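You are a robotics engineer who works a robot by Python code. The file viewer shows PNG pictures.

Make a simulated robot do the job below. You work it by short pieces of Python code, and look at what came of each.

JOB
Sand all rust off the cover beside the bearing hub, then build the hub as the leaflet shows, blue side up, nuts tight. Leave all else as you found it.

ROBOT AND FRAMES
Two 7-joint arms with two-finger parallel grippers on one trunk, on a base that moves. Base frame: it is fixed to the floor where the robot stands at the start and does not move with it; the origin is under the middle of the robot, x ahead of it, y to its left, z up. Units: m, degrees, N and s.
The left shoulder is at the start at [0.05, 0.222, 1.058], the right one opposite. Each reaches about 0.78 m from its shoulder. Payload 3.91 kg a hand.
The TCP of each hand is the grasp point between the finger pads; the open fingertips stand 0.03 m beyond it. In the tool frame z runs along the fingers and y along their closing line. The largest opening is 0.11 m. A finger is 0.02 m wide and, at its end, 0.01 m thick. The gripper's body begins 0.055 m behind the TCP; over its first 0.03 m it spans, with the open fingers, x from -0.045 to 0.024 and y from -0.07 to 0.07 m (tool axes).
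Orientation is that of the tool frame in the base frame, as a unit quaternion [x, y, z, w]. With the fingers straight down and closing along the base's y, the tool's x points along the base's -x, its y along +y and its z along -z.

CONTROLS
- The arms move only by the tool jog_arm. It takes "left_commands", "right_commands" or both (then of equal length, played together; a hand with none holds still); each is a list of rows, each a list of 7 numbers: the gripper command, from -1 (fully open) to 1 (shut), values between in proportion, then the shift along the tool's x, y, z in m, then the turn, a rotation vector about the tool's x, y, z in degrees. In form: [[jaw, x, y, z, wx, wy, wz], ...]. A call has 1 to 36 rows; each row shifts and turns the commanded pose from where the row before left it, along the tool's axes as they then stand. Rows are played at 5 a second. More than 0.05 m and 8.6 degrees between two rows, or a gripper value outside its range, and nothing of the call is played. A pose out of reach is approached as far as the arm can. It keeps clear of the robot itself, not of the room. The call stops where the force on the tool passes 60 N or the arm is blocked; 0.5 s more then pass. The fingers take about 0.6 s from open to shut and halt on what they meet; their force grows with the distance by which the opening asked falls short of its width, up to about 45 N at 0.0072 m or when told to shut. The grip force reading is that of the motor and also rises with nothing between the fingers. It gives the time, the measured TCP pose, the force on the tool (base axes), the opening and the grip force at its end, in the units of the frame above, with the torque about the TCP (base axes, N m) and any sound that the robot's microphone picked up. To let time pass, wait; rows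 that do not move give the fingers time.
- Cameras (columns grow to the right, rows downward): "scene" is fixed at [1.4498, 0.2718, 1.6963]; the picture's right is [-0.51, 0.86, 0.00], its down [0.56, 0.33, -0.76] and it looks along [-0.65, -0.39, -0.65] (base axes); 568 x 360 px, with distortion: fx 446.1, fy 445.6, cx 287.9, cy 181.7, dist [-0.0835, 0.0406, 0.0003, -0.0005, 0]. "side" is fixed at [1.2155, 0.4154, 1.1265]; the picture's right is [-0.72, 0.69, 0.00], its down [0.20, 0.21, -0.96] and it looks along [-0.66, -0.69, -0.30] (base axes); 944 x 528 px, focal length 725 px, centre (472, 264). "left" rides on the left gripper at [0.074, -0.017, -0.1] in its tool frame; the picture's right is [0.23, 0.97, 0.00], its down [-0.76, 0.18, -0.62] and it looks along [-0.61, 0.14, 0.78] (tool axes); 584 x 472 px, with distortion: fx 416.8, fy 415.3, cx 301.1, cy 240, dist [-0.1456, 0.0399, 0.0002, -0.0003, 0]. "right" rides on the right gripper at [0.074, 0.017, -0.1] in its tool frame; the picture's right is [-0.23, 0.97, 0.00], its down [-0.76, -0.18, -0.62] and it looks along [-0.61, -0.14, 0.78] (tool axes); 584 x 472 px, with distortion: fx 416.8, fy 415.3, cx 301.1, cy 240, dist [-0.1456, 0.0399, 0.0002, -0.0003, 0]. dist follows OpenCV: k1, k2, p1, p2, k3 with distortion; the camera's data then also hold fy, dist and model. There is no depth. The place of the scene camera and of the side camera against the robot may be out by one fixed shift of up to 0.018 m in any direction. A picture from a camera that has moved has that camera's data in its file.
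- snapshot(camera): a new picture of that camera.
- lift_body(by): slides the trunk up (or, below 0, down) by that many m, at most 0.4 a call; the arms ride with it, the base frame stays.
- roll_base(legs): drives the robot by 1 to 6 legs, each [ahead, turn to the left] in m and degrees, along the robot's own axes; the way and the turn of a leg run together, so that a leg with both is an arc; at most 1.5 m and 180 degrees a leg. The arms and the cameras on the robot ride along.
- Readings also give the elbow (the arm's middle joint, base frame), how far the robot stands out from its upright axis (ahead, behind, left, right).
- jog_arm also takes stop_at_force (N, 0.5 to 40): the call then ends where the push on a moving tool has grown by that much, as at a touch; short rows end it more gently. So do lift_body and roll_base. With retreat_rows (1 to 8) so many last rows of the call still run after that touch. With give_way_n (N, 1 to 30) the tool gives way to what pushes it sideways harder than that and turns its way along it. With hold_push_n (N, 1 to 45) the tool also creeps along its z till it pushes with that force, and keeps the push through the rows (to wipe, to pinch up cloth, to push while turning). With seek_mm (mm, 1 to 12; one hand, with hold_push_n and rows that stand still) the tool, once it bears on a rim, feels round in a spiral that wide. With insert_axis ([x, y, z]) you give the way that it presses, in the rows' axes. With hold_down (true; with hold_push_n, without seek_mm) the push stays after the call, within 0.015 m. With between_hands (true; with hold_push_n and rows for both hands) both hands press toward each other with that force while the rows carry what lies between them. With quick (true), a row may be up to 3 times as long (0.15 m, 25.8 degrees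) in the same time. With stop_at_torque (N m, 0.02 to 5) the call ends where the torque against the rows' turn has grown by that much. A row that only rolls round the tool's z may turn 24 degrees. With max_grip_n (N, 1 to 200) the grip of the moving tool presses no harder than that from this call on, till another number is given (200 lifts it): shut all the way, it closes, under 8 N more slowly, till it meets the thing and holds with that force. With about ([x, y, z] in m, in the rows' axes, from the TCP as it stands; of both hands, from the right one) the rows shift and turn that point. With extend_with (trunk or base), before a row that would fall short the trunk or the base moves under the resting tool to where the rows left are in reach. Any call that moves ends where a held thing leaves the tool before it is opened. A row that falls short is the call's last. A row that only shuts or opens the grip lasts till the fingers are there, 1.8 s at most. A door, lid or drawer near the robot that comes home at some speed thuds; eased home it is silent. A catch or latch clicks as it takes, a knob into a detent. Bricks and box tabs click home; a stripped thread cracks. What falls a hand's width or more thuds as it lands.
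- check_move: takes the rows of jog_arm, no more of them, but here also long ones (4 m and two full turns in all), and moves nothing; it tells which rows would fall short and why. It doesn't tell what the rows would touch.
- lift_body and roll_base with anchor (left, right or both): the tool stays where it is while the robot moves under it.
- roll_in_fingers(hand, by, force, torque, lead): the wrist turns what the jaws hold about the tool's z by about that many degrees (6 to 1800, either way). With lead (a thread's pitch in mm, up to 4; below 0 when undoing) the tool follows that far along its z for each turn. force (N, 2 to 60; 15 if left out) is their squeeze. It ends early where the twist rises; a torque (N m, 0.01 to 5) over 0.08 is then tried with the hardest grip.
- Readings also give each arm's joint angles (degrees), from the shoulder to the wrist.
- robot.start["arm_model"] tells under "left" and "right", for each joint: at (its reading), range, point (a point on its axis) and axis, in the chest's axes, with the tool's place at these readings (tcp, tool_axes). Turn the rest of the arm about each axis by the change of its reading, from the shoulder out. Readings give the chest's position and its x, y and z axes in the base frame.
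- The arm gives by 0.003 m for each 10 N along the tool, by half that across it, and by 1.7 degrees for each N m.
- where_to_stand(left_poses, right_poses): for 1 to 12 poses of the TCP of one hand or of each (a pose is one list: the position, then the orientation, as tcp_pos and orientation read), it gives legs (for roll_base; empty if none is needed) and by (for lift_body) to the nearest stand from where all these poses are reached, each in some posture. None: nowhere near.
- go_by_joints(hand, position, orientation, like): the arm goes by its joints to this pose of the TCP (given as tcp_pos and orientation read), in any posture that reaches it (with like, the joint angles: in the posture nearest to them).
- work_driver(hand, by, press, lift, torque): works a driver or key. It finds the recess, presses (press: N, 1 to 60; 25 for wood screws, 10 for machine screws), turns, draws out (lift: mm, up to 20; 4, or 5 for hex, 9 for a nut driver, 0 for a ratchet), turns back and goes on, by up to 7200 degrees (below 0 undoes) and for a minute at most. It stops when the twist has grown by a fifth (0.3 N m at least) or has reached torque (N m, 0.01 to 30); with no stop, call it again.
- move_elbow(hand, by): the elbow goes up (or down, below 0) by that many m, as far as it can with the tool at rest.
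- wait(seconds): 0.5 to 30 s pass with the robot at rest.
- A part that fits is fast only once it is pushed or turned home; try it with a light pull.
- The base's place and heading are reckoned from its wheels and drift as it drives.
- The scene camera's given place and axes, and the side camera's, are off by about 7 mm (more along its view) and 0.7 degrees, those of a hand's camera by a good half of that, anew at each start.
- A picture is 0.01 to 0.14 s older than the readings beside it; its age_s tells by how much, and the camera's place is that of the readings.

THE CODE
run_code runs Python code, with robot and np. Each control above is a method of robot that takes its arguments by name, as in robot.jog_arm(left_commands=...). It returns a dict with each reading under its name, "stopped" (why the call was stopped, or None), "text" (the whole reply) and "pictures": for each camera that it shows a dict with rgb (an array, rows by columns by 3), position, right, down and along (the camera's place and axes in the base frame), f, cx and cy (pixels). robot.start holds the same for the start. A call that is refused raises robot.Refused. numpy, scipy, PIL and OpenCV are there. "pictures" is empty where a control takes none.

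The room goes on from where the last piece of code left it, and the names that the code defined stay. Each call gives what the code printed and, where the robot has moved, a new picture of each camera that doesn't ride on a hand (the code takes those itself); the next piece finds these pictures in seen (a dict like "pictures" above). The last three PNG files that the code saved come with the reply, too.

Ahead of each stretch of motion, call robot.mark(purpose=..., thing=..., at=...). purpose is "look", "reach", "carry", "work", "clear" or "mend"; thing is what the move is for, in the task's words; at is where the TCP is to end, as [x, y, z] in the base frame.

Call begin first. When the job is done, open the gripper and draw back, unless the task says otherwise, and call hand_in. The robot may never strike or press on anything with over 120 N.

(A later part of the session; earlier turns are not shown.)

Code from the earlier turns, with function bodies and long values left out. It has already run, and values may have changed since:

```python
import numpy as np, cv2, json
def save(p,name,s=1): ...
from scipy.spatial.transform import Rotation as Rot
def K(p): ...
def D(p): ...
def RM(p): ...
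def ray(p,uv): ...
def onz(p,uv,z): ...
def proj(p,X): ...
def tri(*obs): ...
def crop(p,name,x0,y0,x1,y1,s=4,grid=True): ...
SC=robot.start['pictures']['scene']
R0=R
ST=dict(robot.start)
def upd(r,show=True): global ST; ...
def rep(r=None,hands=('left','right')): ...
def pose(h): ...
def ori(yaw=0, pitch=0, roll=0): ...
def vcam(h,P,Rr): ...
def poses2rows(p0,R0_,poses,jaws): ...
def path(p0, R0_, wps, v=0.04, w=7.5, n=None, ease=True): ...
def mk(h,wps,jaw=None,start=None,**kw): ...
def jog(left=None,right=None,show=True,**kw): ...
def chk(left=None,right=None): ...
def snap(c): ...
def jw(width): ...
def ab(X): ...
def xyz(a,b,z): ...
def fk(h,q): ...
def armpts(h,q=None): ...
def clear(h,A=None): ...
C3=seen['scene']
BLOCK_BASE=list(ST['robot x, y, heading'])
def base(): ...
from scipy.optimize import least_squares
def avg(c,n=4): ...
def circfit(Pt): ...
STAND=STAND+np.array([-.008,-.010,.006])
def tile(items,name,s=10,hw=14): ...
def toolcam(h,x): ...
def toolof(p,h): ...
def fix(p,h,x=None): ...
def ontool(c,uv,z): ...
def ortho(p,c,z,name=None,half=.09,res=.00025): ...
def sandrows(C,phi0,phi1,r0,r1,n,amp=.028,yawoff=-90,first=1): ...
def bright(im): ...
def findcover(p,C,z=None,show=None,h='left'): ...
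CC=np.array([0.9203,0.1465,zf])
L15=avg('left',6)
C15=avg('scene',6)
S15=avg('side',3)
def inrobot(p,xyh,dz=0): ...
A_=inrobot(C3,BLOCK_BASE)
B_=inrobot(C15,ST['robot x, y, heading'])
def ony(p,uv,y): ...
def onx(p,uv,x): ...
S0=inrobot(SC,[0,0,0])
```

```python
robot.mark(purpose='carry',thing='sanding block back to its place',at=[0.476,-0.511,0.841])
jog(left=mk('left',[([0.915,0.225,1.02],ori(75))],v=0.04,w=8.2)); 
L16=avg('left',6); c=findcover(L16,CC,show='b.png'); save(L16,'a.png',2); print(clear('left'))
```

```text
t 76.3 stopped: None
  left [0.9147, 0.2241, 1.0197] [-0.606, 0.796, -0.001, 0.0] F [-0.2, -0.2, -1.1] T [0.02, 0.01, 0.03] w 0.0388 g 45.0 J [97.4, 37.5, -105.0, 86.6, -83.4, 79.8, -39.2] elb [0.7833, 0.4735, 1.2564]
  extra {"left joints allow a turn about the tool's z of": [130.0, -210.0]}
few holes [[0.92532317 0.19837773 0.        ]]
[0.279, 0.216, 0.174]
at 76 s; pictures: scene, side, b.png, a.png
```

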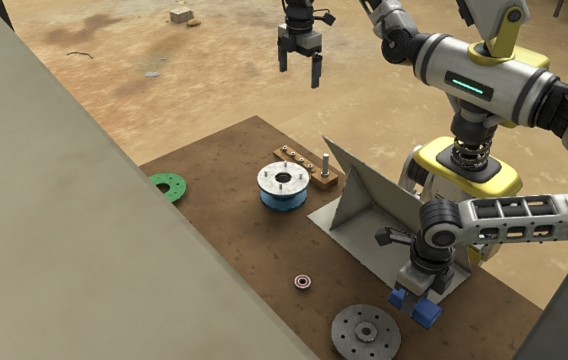

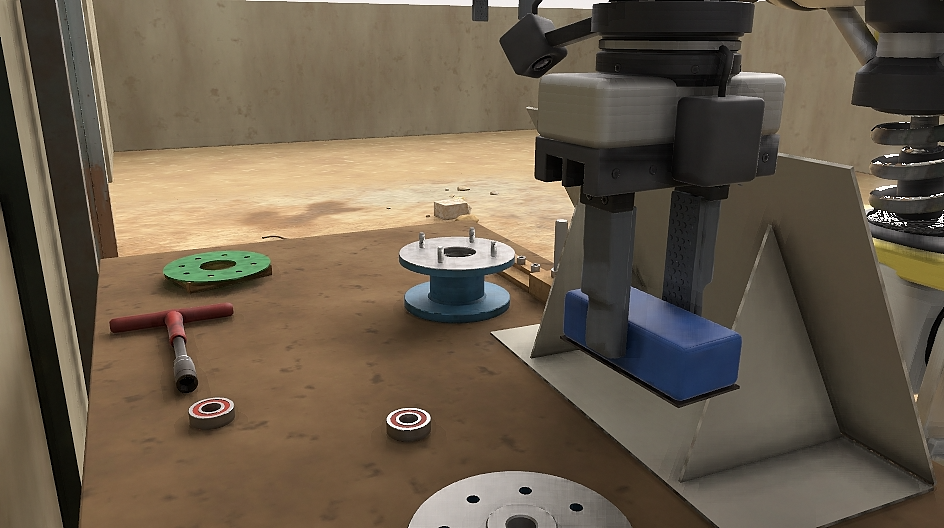

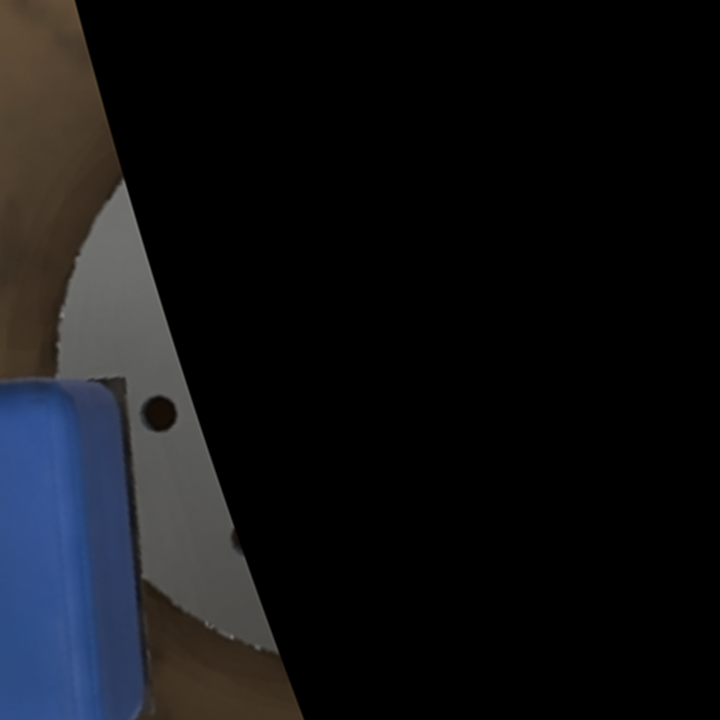

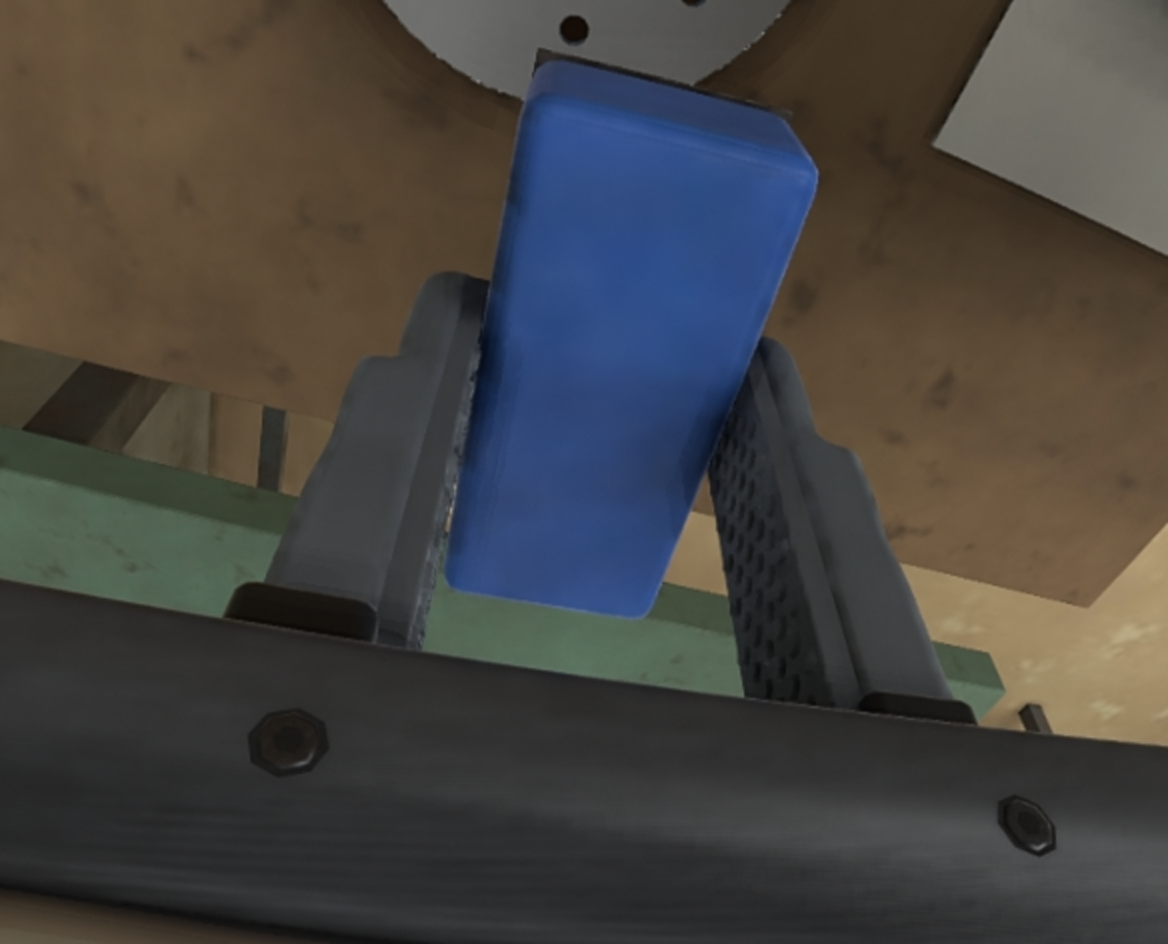

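```python
print('table corner',ab(onz(fix(L16,'left'),(543.5,302),.80)))
jog(left=mk('left',[([0.80,0.31,1.16],ori(26))],v=0.04,w=8.2)); print(clear('left'))
r=upd(robot.roll_base(legs=[[-0.125,-92.1],[0.25,0]]))
print(base(),ab(pose('left')[0]),clear('left'),clear('right'),[ab(x) for x in armpts('left')[[1,3,5]]])
L17=avg('left'); save(L17,'a.png',2)
```

```text
table corner [0.4345 0.6977 0.8   ]
t 78.1 stopped: None
  left [0.8001, 0.3113, 1.1593] [-0.225, 0.974, -0.002, 0.002] F [-0.7, 0.5, -0.7] T [-0.01, 0.02, -0.02] w 0.0388 g 44.7 J [114.7, 60.1, -95.0, 117.9, -71.5, 98.6, -76.9] elb [0.719, 0.5835, 1.2995]
  extra {"left joints allow a turn about the tool's z of": [90.0, -250.0]}
[0.329, 0.299, 0.127]
t 84.1 stopped: None
  left [0.3365, -0.362, 1.1591] [0.544, 0.839, -0.002, 0.0] F [0.1, 0.5, -0.4] T [0.01, 0.03, 0.02] w 0.0388 g 44.6 J [114.5, 60.1, -94.9, 117.9, -71.6, 98.5, -76.7] elb [0.6137, -0.2895, 1.2971]
  right [-0.2038, -0.0648, 1.1873] [0.821, 0.571, 0.0, 0.0] F [0.0, 0.3, 0.3] T [0.0, 0.01, 0.02] w 0.1102 g 0.1 J [21.6, 126.8, -10.6, 124.1, 126.4, -82.8, 21.1] elb [-0.1927, 0.2218, 1.4044]
(array([0.2038, 0.1454]), -89.9) [ 0.4416 -0.222   1.1591] [0.218, 0.28, 0.354] [0.632, 0.861, 0.773] [array([0.4271, 0.0937, 1.2318]), array([ 0.675 , -0.0581,  1.2989]), array([ 0.4422, -0.2214,  1.3486])]
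at 84 s; pictures: scene, side, a.png
```

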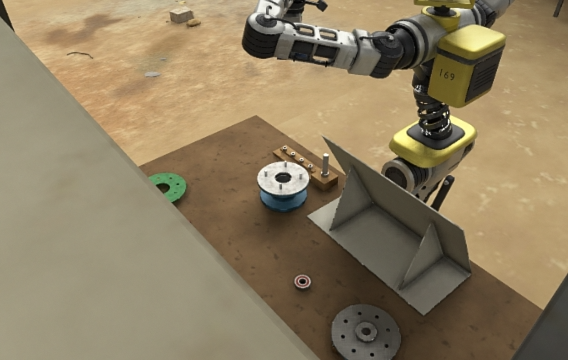

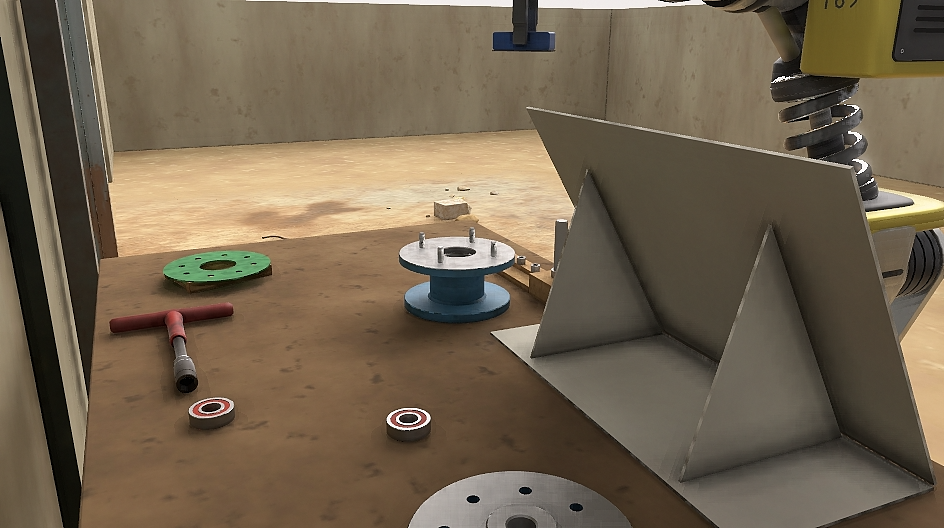

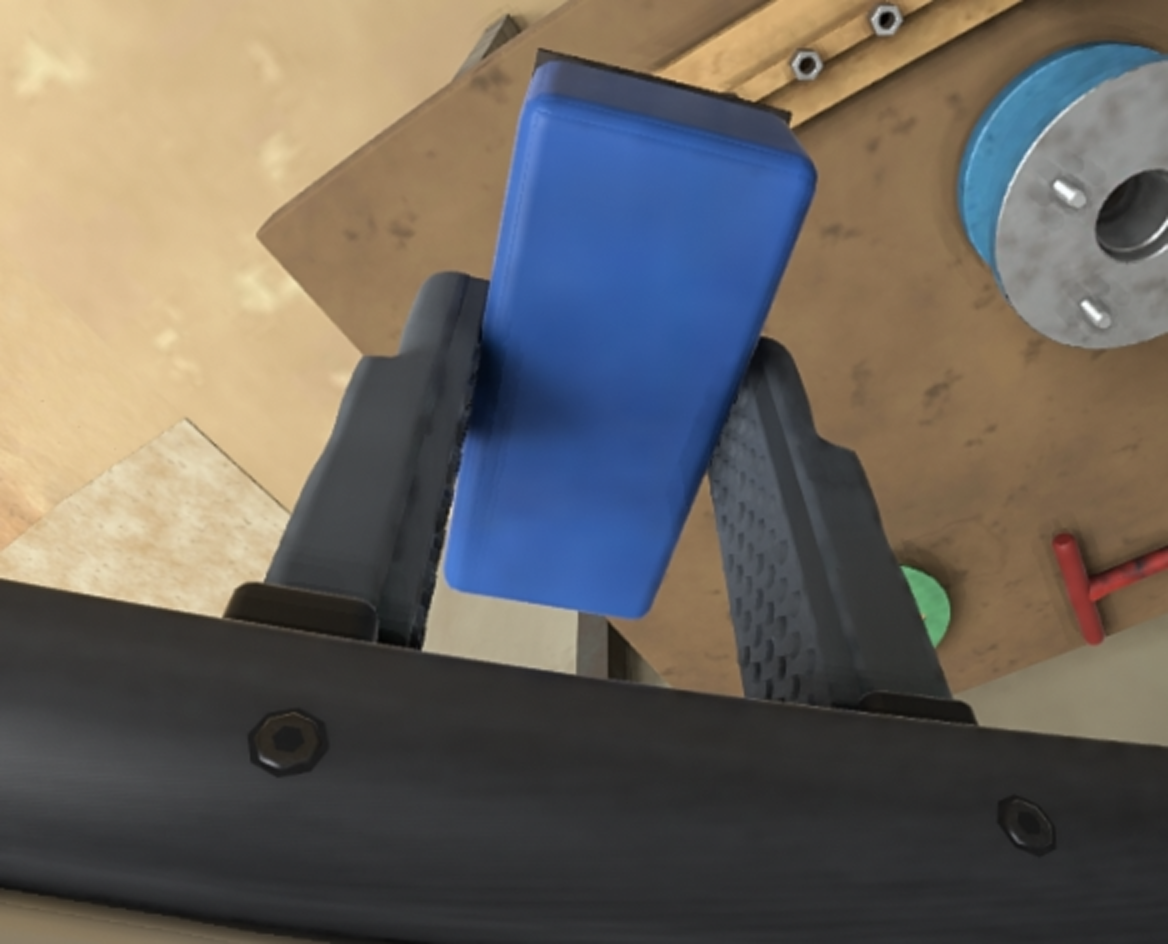

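```python
c0=onz(fix(R0,'right'),(70,104),.80); c1=onz(fix(L17,'left'),(128,118),.80); print(c0,c1)
d=np.clip(c1-c0,-.02,.02)
G=np.array([0.4758,-0.5111,0.8408])+d
jog(left=mk('left',[(G+[-.02,.02,.10],ori(-66)),(G+[0,0,.012],ori(-66))],v=0.045)); print(clear('left'))
r=jog(left=[[1,0,0,0.004,0,0,0]]*5,stop_at_force=3)
s=snap('scene'); save(np.hstack([SC['rgb'][110:170,200:280],s['rgb'][110:170,200:280]]),'a.png',8)
```

```text
[ 0.27440806 -0.56855266  0.8       ] [ 0.24543168 -0.57440649  0.8       ]
t 86.5 stopped: None
  left [0.4557, -0.5146, 0.8527] [0.544, 0.839, -0.002, 0.0] F [-0.1, 0.5, -1.0] T [0.01, 0.01, 0.05] w 0.0388 g 45.3 J [75.9, 56.9, -106.7, 73.9, -89.7, 60.3, -117.4] elb [0.5981, -0.3054, 1.1868]
  extra {"left joints allow a turn about the tool's z of": [50.0, -290.0]}
[0.171, 0.205, 0.399]
t 88.0 stopped: stopped in row 5 (left hand): the force on the tool changed by as much as was asked; the commanded pose now lies on the row's line, as far along as the tool got
  left [0.4557, -0.5152, 0.8414] [0.544, 0.839, -0.002, 0.001] F [0.3, 0.0, 0.0] T [-0.03, 0.01, 0.01] w 0.0388 g 44.6 J [76.1, 55.4, -109.5, 71.8, -88.0, 57.8, -118.3] elb [0.5905, -0.3087, 1.1811]
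  extra {"left joints allow a turn about the tool's z of": [50.0, -290.0], 'stopped in row 5 (left hand)': "the force on the tool changed by as much as was asked; the commanded pose now lies on the row's line, as far along as the tool got"}
at 88 s; pictures: scene, side, a.png
```

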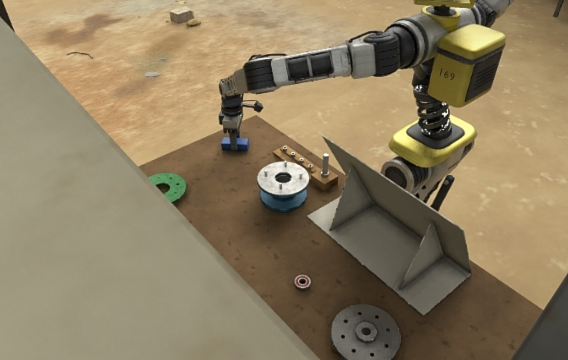

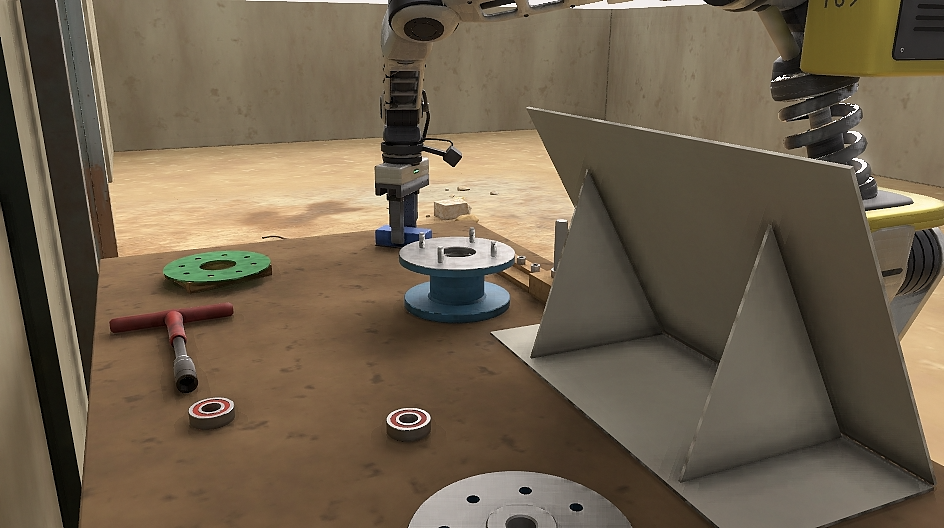

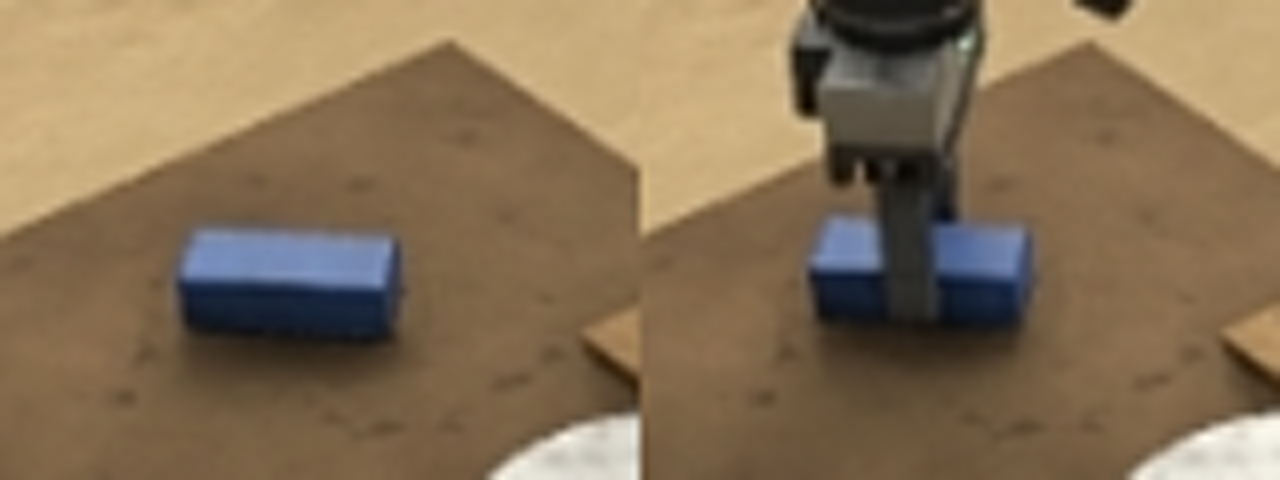

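```python
robot.mark(purpose='clear',thing='sanding block',at=xyz(0.335,-0.305,1.16).round(3).tolist())
P,Rr=pose('left')
rows=[[jw(.065),0,0,0,0,0,0]]+mk('left',[(P+[0,0,.05],ori(-66)),(xyz(0.335,-0.305,1.16),ori(-110.3))],jaw=jw(.065),v=0.045)
chk(left=rows); jog(left=rows)
robot.mark(purpose='reach',thing='first bearing',at=xyz(0.81,0.26,0.835).round(3).tolist())
r=upd(robot.roll_base(legs=[[0,90],[0.112,0]]))
print(base(),ab(pose('left')[0]),ab(pose('right')[0]),clear('left'),clear('right'))
L18=avg('left'); R18=avg('right'); save(L18,'a.png',2); save(R18,'b.png',2)
```

```text
every row is in reach
t 91.5 stopped: None
  left [0.2106, -0.4068, 1.1583] [0.82, 0.572, 0.002, 0.0] F [0.0, -0.2, -0.8] T [-0.03, 0.0, 0.01] w 0.065 g 0.0 J [109.3, 34.0, -94.5, 94.3, -73.5, 95.5, -119.3] elb [0.489, -0.3416, 1.3196]
  extra {"left joints allow a turn about the tool's z of": [50.0, -310.0]}
t 96.8 stopped: None
  left [0.8162, -0.0001, 1.158] [0.169, 0.986, 0.002, -0.001] F [0.3, 0.9, 0.8] T [-0.01, 0.01, -0.02] w 0.065 g 0.0 J [109.3, 34.1, -94.4, 94.3, -73.6, 95.5, -119.4] elb [0.7474, 0.2796, 1.3186]
  right [0.4804, -0.4189, 1.1875] [0.171, 0.985, 0.0, 0.001] F [0.9, 0.4, 0.0] T [-0.03, 0.02, 0.0] w 0.1102 g 0.1 J [21.7, 126.7, -10.8, 124.2, 126.2, -82.7, 21.2] elb [0.1929, -0.41, 1.4026]
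(array([0.3104, 0.1474]), 1.1999999999999993) [0.765  0.2844 1.158 ] [ 0.5963 -0.2252  1.1875] [0.243, 0.256, 0.183] [0.332, 0.436, 0.326]
at 97 s; pictures: scene, side, a.png, b.png
```

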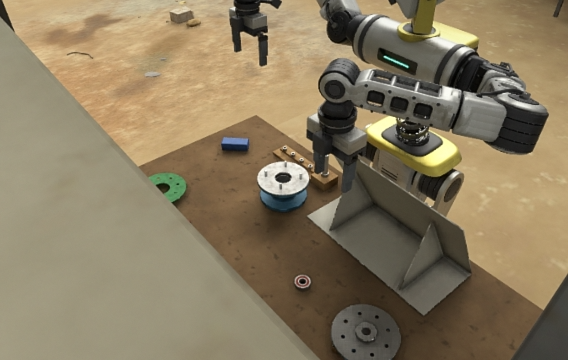

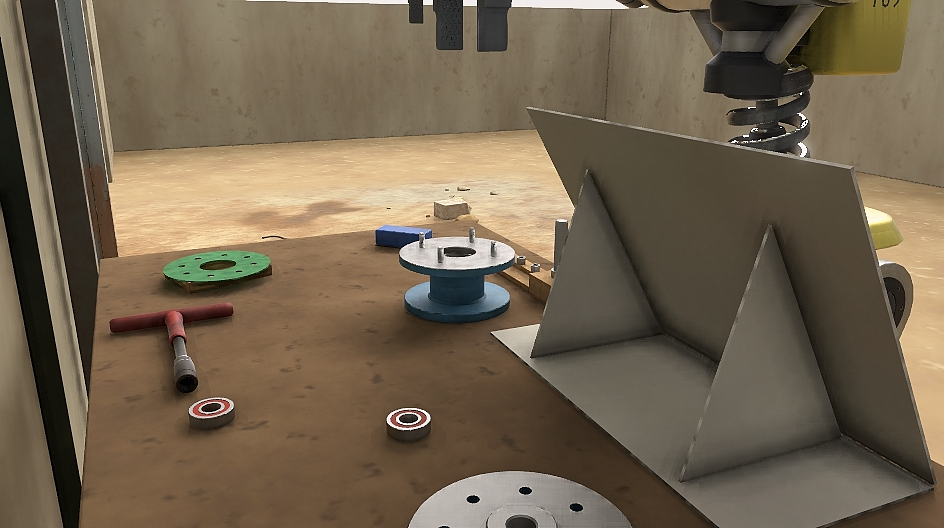

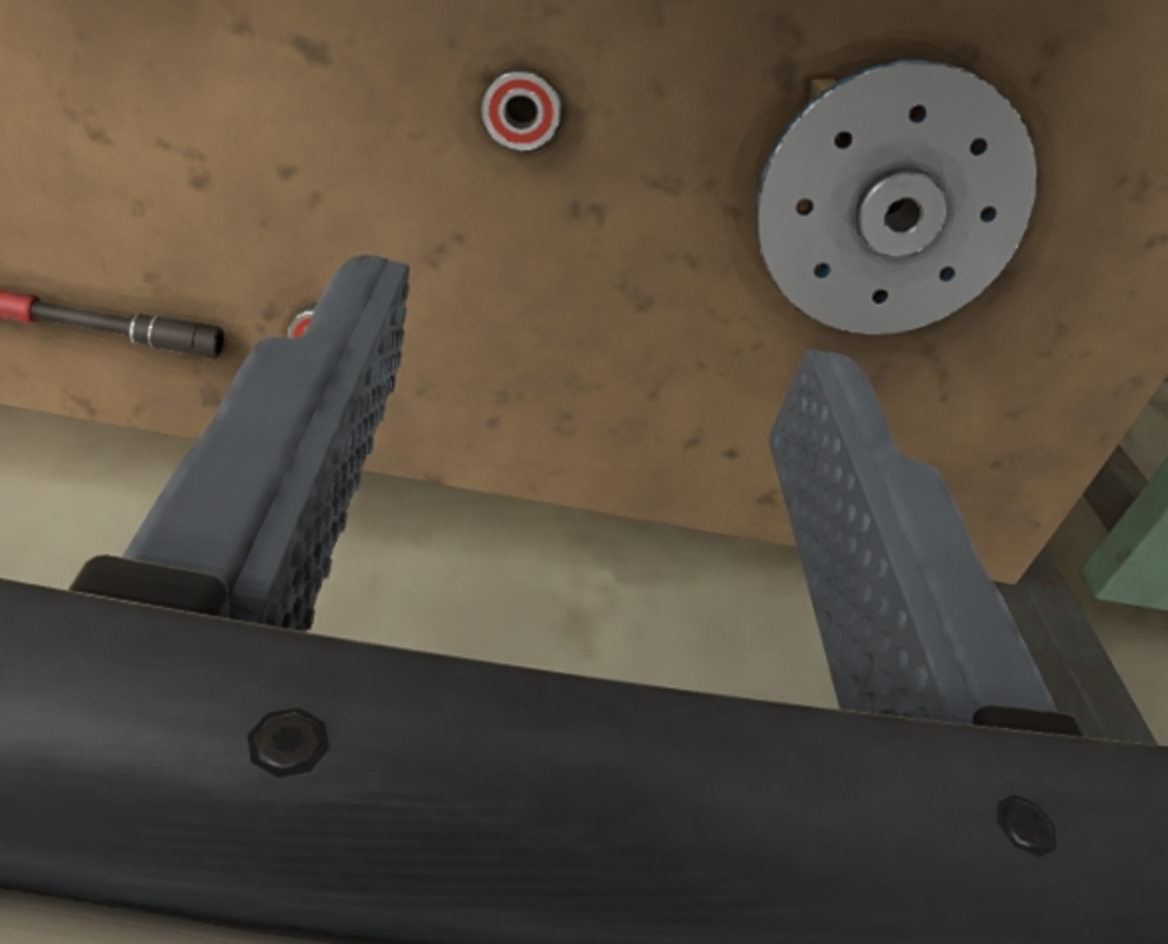

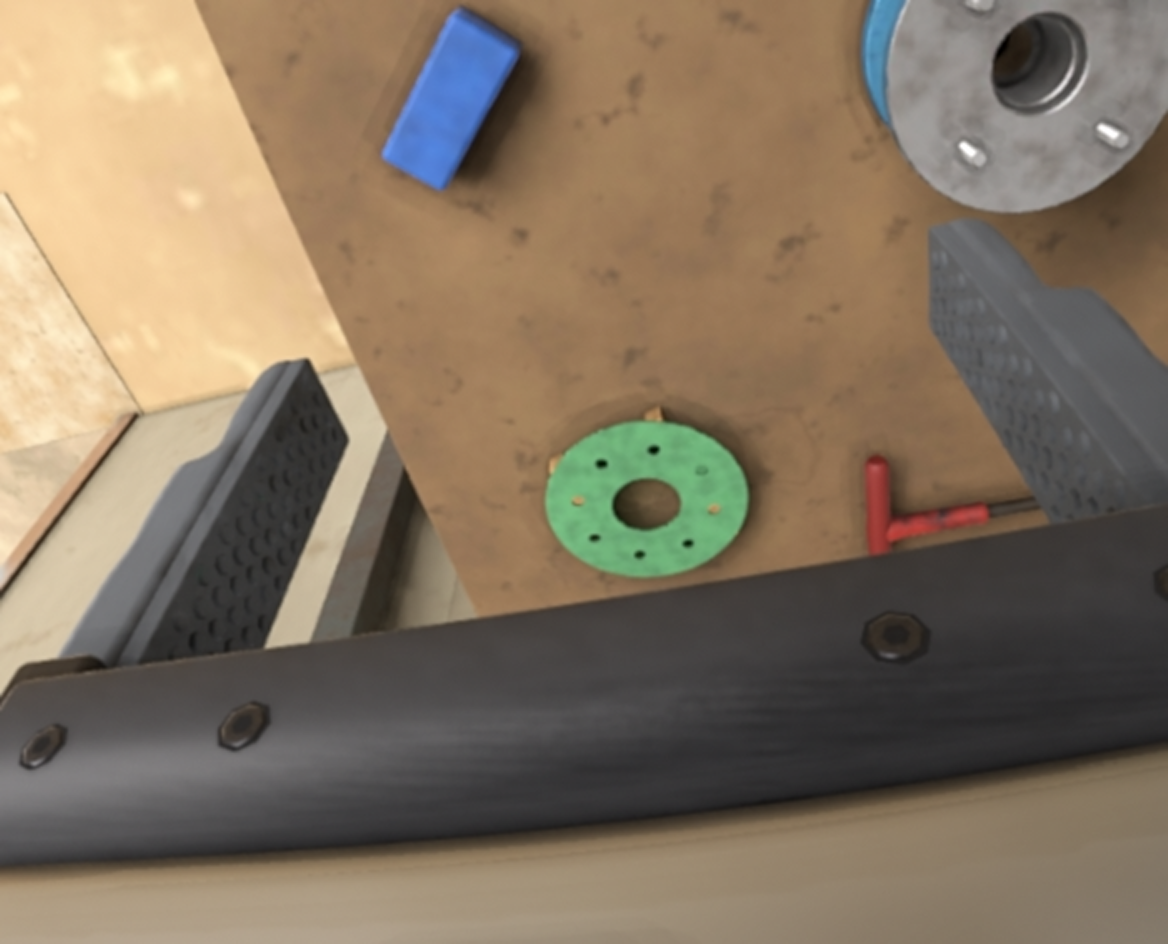

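```python
ZT=0.801
f=fix(L18,'left'); g=fix(R18,'right')
cc=findcover(L18,[.905,.15]); 
X=onz(f,(405,38.5),.82); print('frame corner',X,np.degrees(np.arctan2(*(X[:2]-cc)[::-1])),np.linalg.norm(X[:2]-cc))
B1=onz(f,(260.3,55.2),ZT+.011); print('bearing1',B1,ab(B1))
print('bearing1 dia',circfit([onz(f,uv,ZT+.011) for uv in((241,55),(279.5,56),(261,36),(260,74.7))]))
print('socket end',ab(onz(f,(110,171),ZT+.011)),'b2',ab(onz(f,(144.5,163),ZT+.011)))
for z in(.87,.875): print('hub',z,onz(g,(519.5,31.5),z),ab(onz(g,(519.5,31.5),z)))
print('gasket',ab(onz(g,(323,251.5),.818)))
crop(L18,'a.png',370,20,530,175,7); crop(R18,'b.png',470,0,584,100,10); crop(S15,'c.png',430,235,490,270,20)
```

```text
centre [0.9173 0.1436] n 8 res [-0.1 -0.3 -0.5 -0.7 -0.7 -0.5 -0.3 -0.1] angles mod45 [38.3 38.4 38.4 38.6 38.5 38.  38.3 38.1]
frame corner [0.84811319 0.09777057 0.82      ] -146.45791542310602 0.08296000079136649
bearing1 [ 0.85189929 -0.04632406  0.812     ] [0.8146 0.2535 0.812 ]
bearing1 dia (array([ 0.85243184, -0.04647928]), np.float64(0.019537919039805667), np.float64(3.818057743707262e-05))
socket end [0.9898 0.0989 0.812 ] b2 [0.9688 0.1415 0.812 ]
hub 0.87 [ 0.5953148  -0.24572051  0.87      ] [ 0.6436 -0.0228  0.87  ]
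hub 0.875 [ 0.59320262 -0.24733487  0.875     ] [ 0.6422 -0.025   0.875 ]
gasket [ 0.9219 -0.2671  0.818 ]
at 97 s; pictures: a.png, b.png, c.png
```

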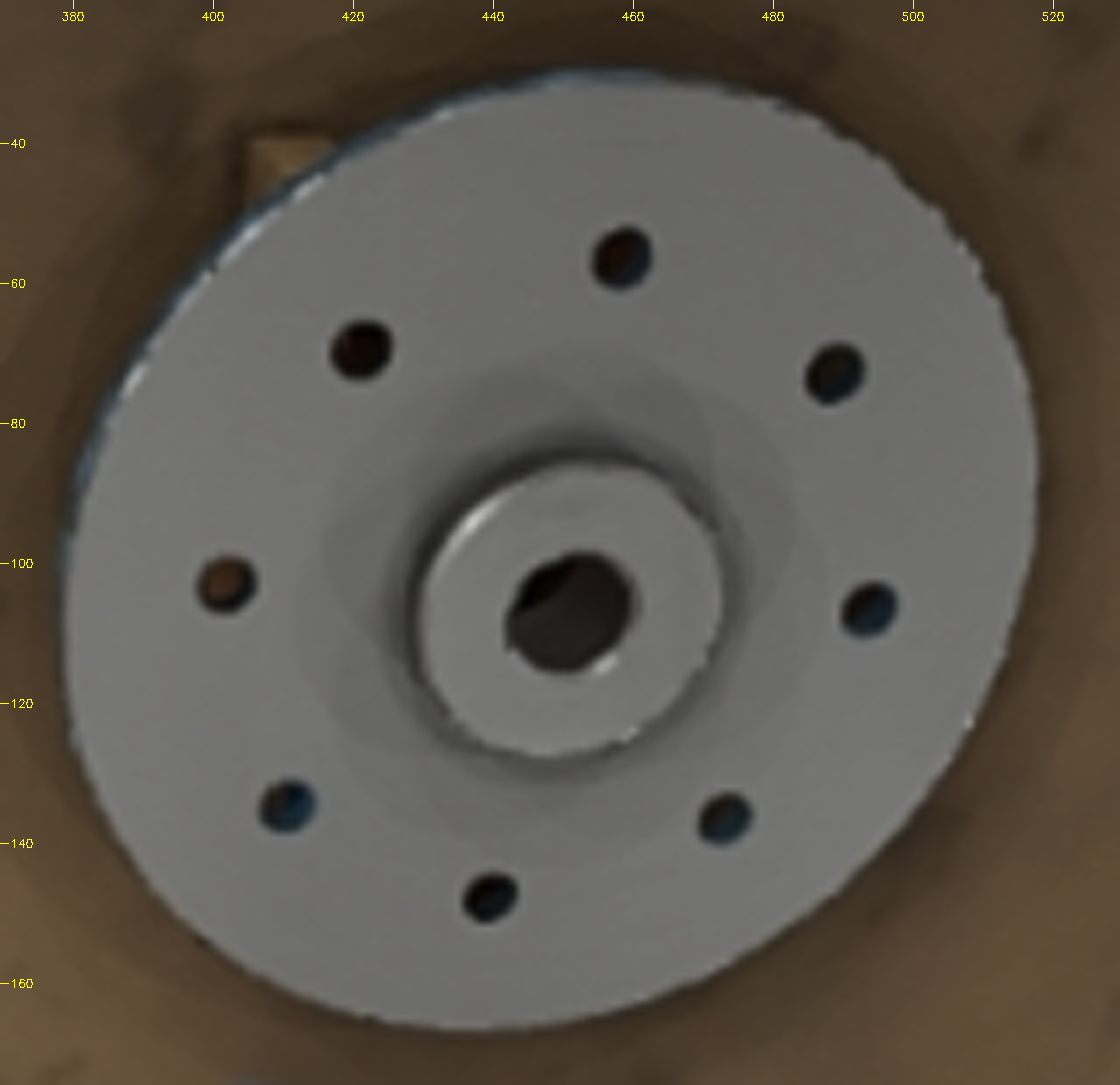

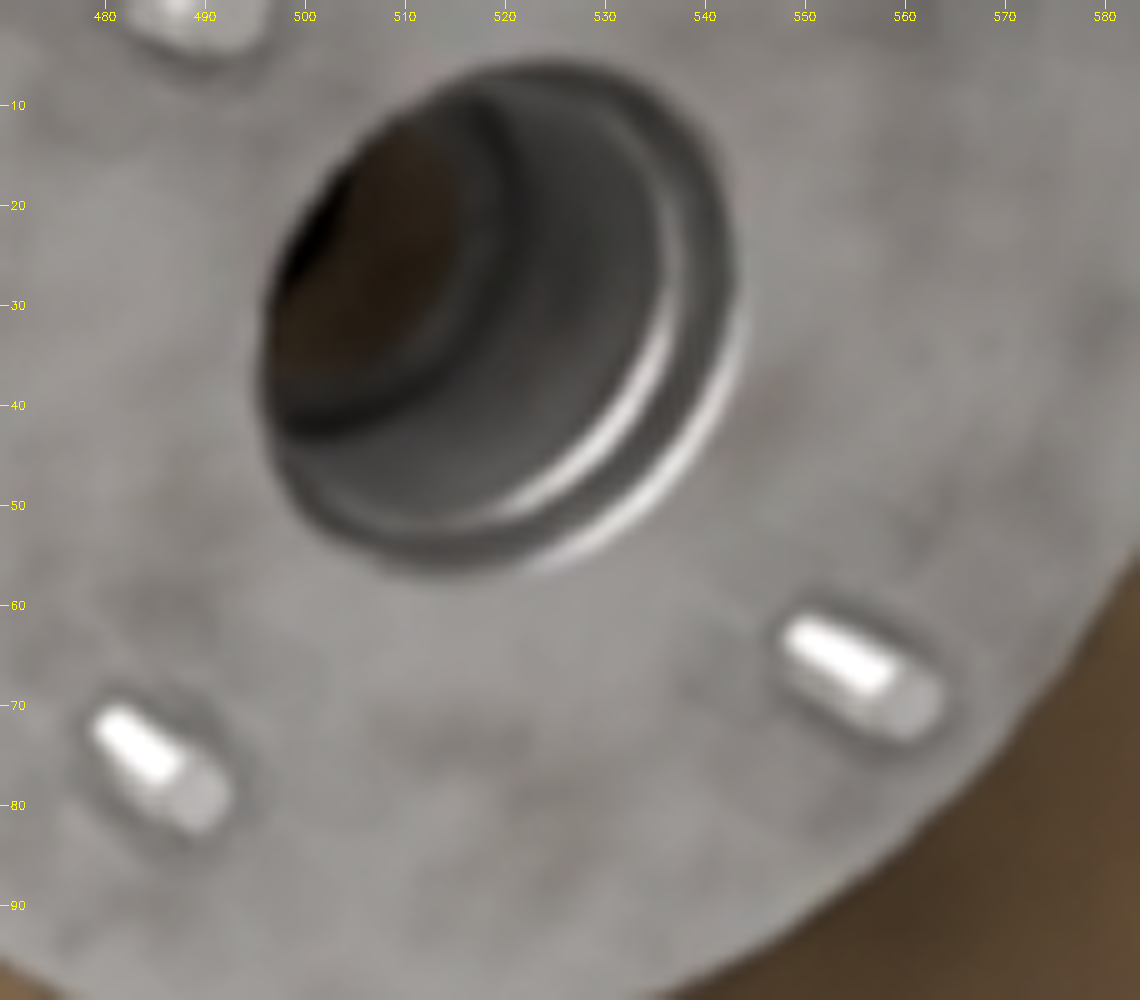

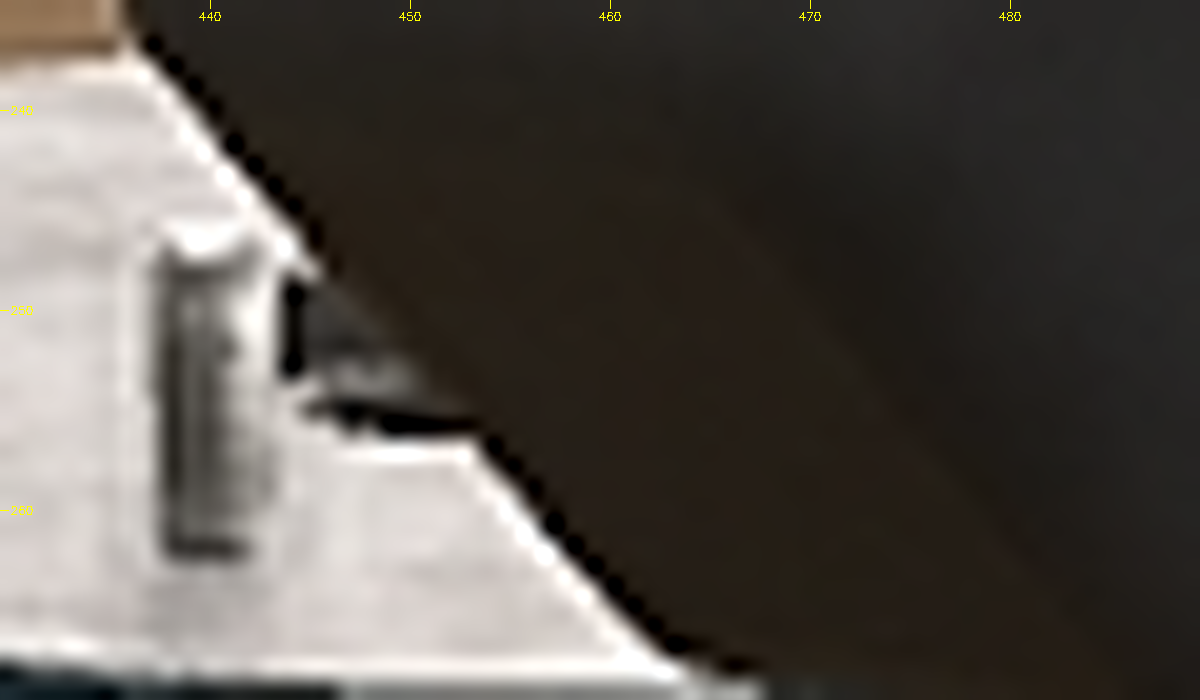

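```python
STAND=STAND+np.array([0.0,-0.002,0.0])
robot.mark(purpose='reach',thing='first bearing',at=[0.852,-0.046,0.837])
rows=mk('left',[([0.852,-0.0464,0.90],ori(-20.4))],jaw=jw(.06),v=0.045); chk(left=rows)
jog(left=rows); print(clear('left'),[ab(x) for x in armpts('left')[[1,3,5]]])
L19=avg('left'); crop(L19,'a.png',220,40,380,180,7)
```

```text
every row is in reach
t 98.7 stopped: None
  left [0.8536, -0.0454, 0.8999] [0.178, 0.984, 0.0, -0.002] F [-0.3, -0.3, -0.5] T [-0.03, 0.01, 0.01] w 0.06 g 0.1 J [81.5, 21.2, -105.4, 74.3, -92.6, 70.4, -126.3] elb [0.7597, 0.2123, 1.19]
  extra {"left joints allow a turn about the tool's z of": [40.0, -300.0]}
[0.132, 0.127, 0.206] [array([0.3615, 0.3683, 1.2361]), array([0.6409, 0.4614, 1.1888]), array([0.8161, 0.2543, 1.09  ])]
at 99 s; pictures: scene, side, a.png
```

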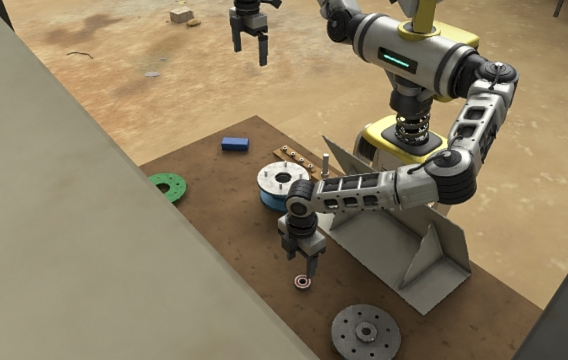

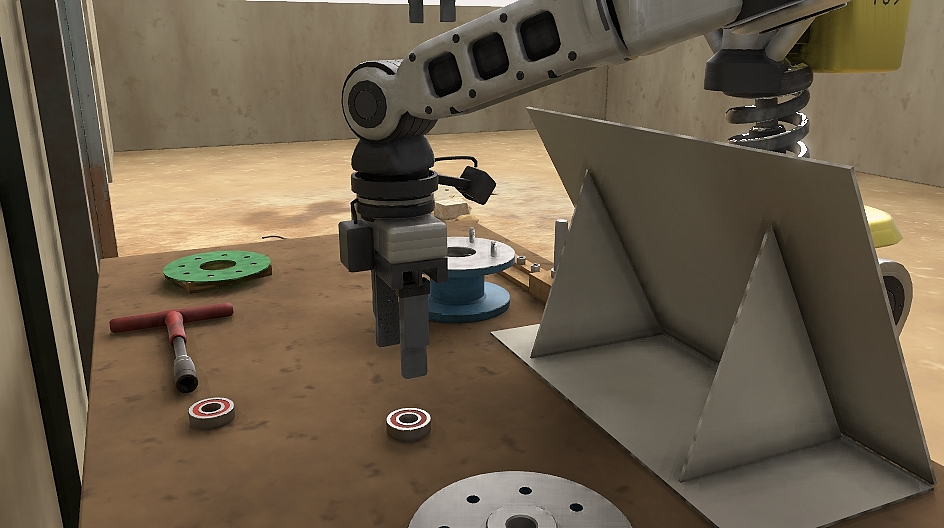

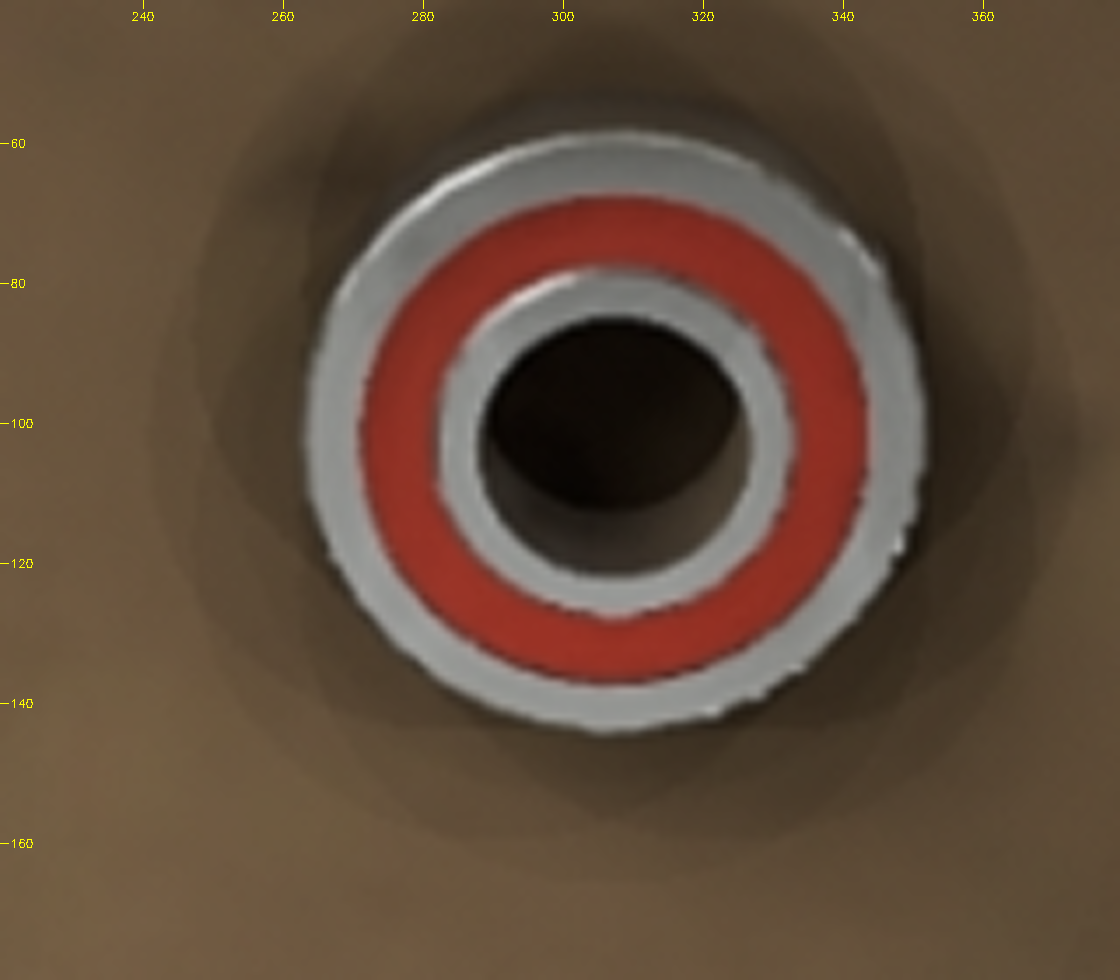

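```python
def onzs(p,uvs,z):
    n=cv2.undistortPointsIter(np.array(uvs,float).reshape(-1,1,2),K(p),D(p),None,None,(cv2.TERM_CRITERIA_COUNT,50,1e-9))[:,0]
    d=np.c_[n,np.ones(len(n))]@RM(p).T; o=np.array(p['position']); return o+d*((z-o[2])/d[:,2])[:,None]
def redring(p,near,rad=70):
    im=cv2.resize(np.asarray(p['rgb']).astype(np.float32),None,fx=4,fy=4,interpolation=cv2.INTER_CUBIC)
    s=(im[...,0]-im[...,1])/(im[...,0]+im[...,1]+1)
    m=(s>0.3).astype(np.uint8); mm=np.zeros_like(m); cv2.circle(mm,(int(near[0]*4),int(near[1]*4)),rad*4,1,-1); m*=mm
    m*=(im[...,0]>60)
    cs,_=cv2.findContours(m,cv2.RETR_EXTERNAL,cv2.CHAIN_APPROX_NONE); c=max(cs,key=cv2.contourArea)[:,0]
    return (c+.5)/4-.5
def robcirc(X,r0=None):
    c,r,_=circfit(X); X=np.array(X)[:,:2]
    if r0 is None: s=least_squares(lambda x:np.linalg.norm(X-x[:2],axis=1)-x[2],np.r_[c,r],loss='cauchy',f_scale=.0002)
    else: s=least_squares(lambda x:np.linalg.norm(X-x[:2],axis=1)-r0,c,loss='cauchy',f_scale=.0002)
    return s.x.round(5),np.median(np.abs(s.fun)).round(5)
f=fix(L19,'left'); c=redring(L19,(307,102))
for z in(.812,.813): print(robcirc(onzs(f,c,z)),robcirc(onzs(fix(L18,'left'),redring(L18,(260,55),25),z)))
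print('OD',circfit(onzs(f,[(263,101),(352,100),(307,58),(307,144.3)],.813)),'ID',circfit(onzs(f,[(288,103),(327,103),(307,84.5),(307,122)],.813)))
c0=robcirc(onzs(f,c,.813))[0]
G=np.array([c0[0],c0[1],0.8365])
jog(left=mk('left',[(G,ori(-20.4))],v=0.025)); print(clear('left'))
L20=avg('left'); P,Rr=pose('left')
c1=robcirc(onzs(fix(L20,'left'),redring(L20,(305,170),80),.813))[0]; print(c1,Rr.inv().apply([c1[0],c1[1],.813]-P))
save(L20,'a.png',2)
```

```text
(array([ 0.8505 , -0.04275,  0.01585]), np.float64(6e-05)) (array([ 0.85212, -0.0467 ,  0.01552]), np.float64(6e-05))
(array([ 0.85013, -0.04271,  0.01576]), np.float64(5e-05)) (array([ 0.85188, -0.04658,  0.01548]), np.float64(6e-05))
OD (array([ 0.85003966, -0.04261108]), np.float64(0.01967335969174958), np.float64(0.00014738250071965123)) ID (array([ 0.85013222, -0.0426242 ]), np.float64(0.008593830357650925), np.float64(3.2600025976874114e-05))
t 99.9 stopped: None
  left [0.8465, -0.0434, 0.8381] [0.178, 0.984, 0.0, 0.003] F [-0.1, -0.1, 0.3] T [-0.01, 0.04, 0.03] w 0.06 g 0.0 J [75.8, 19.1, -107.4, 70.0, -96.2, 64.8, -126.4] elb [0.7551, 0.2031, 1.1522]
  extra {"left joints allow a turn about the tool's z of": [40.0, -300.0]}
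[0.095, 0.09, 0.201]
[ 0.84758 -0.04224  0.01553] [-0.00045697  0.00143803  0.02510469]
at 100 s; pictures: scene, side, a.png
```

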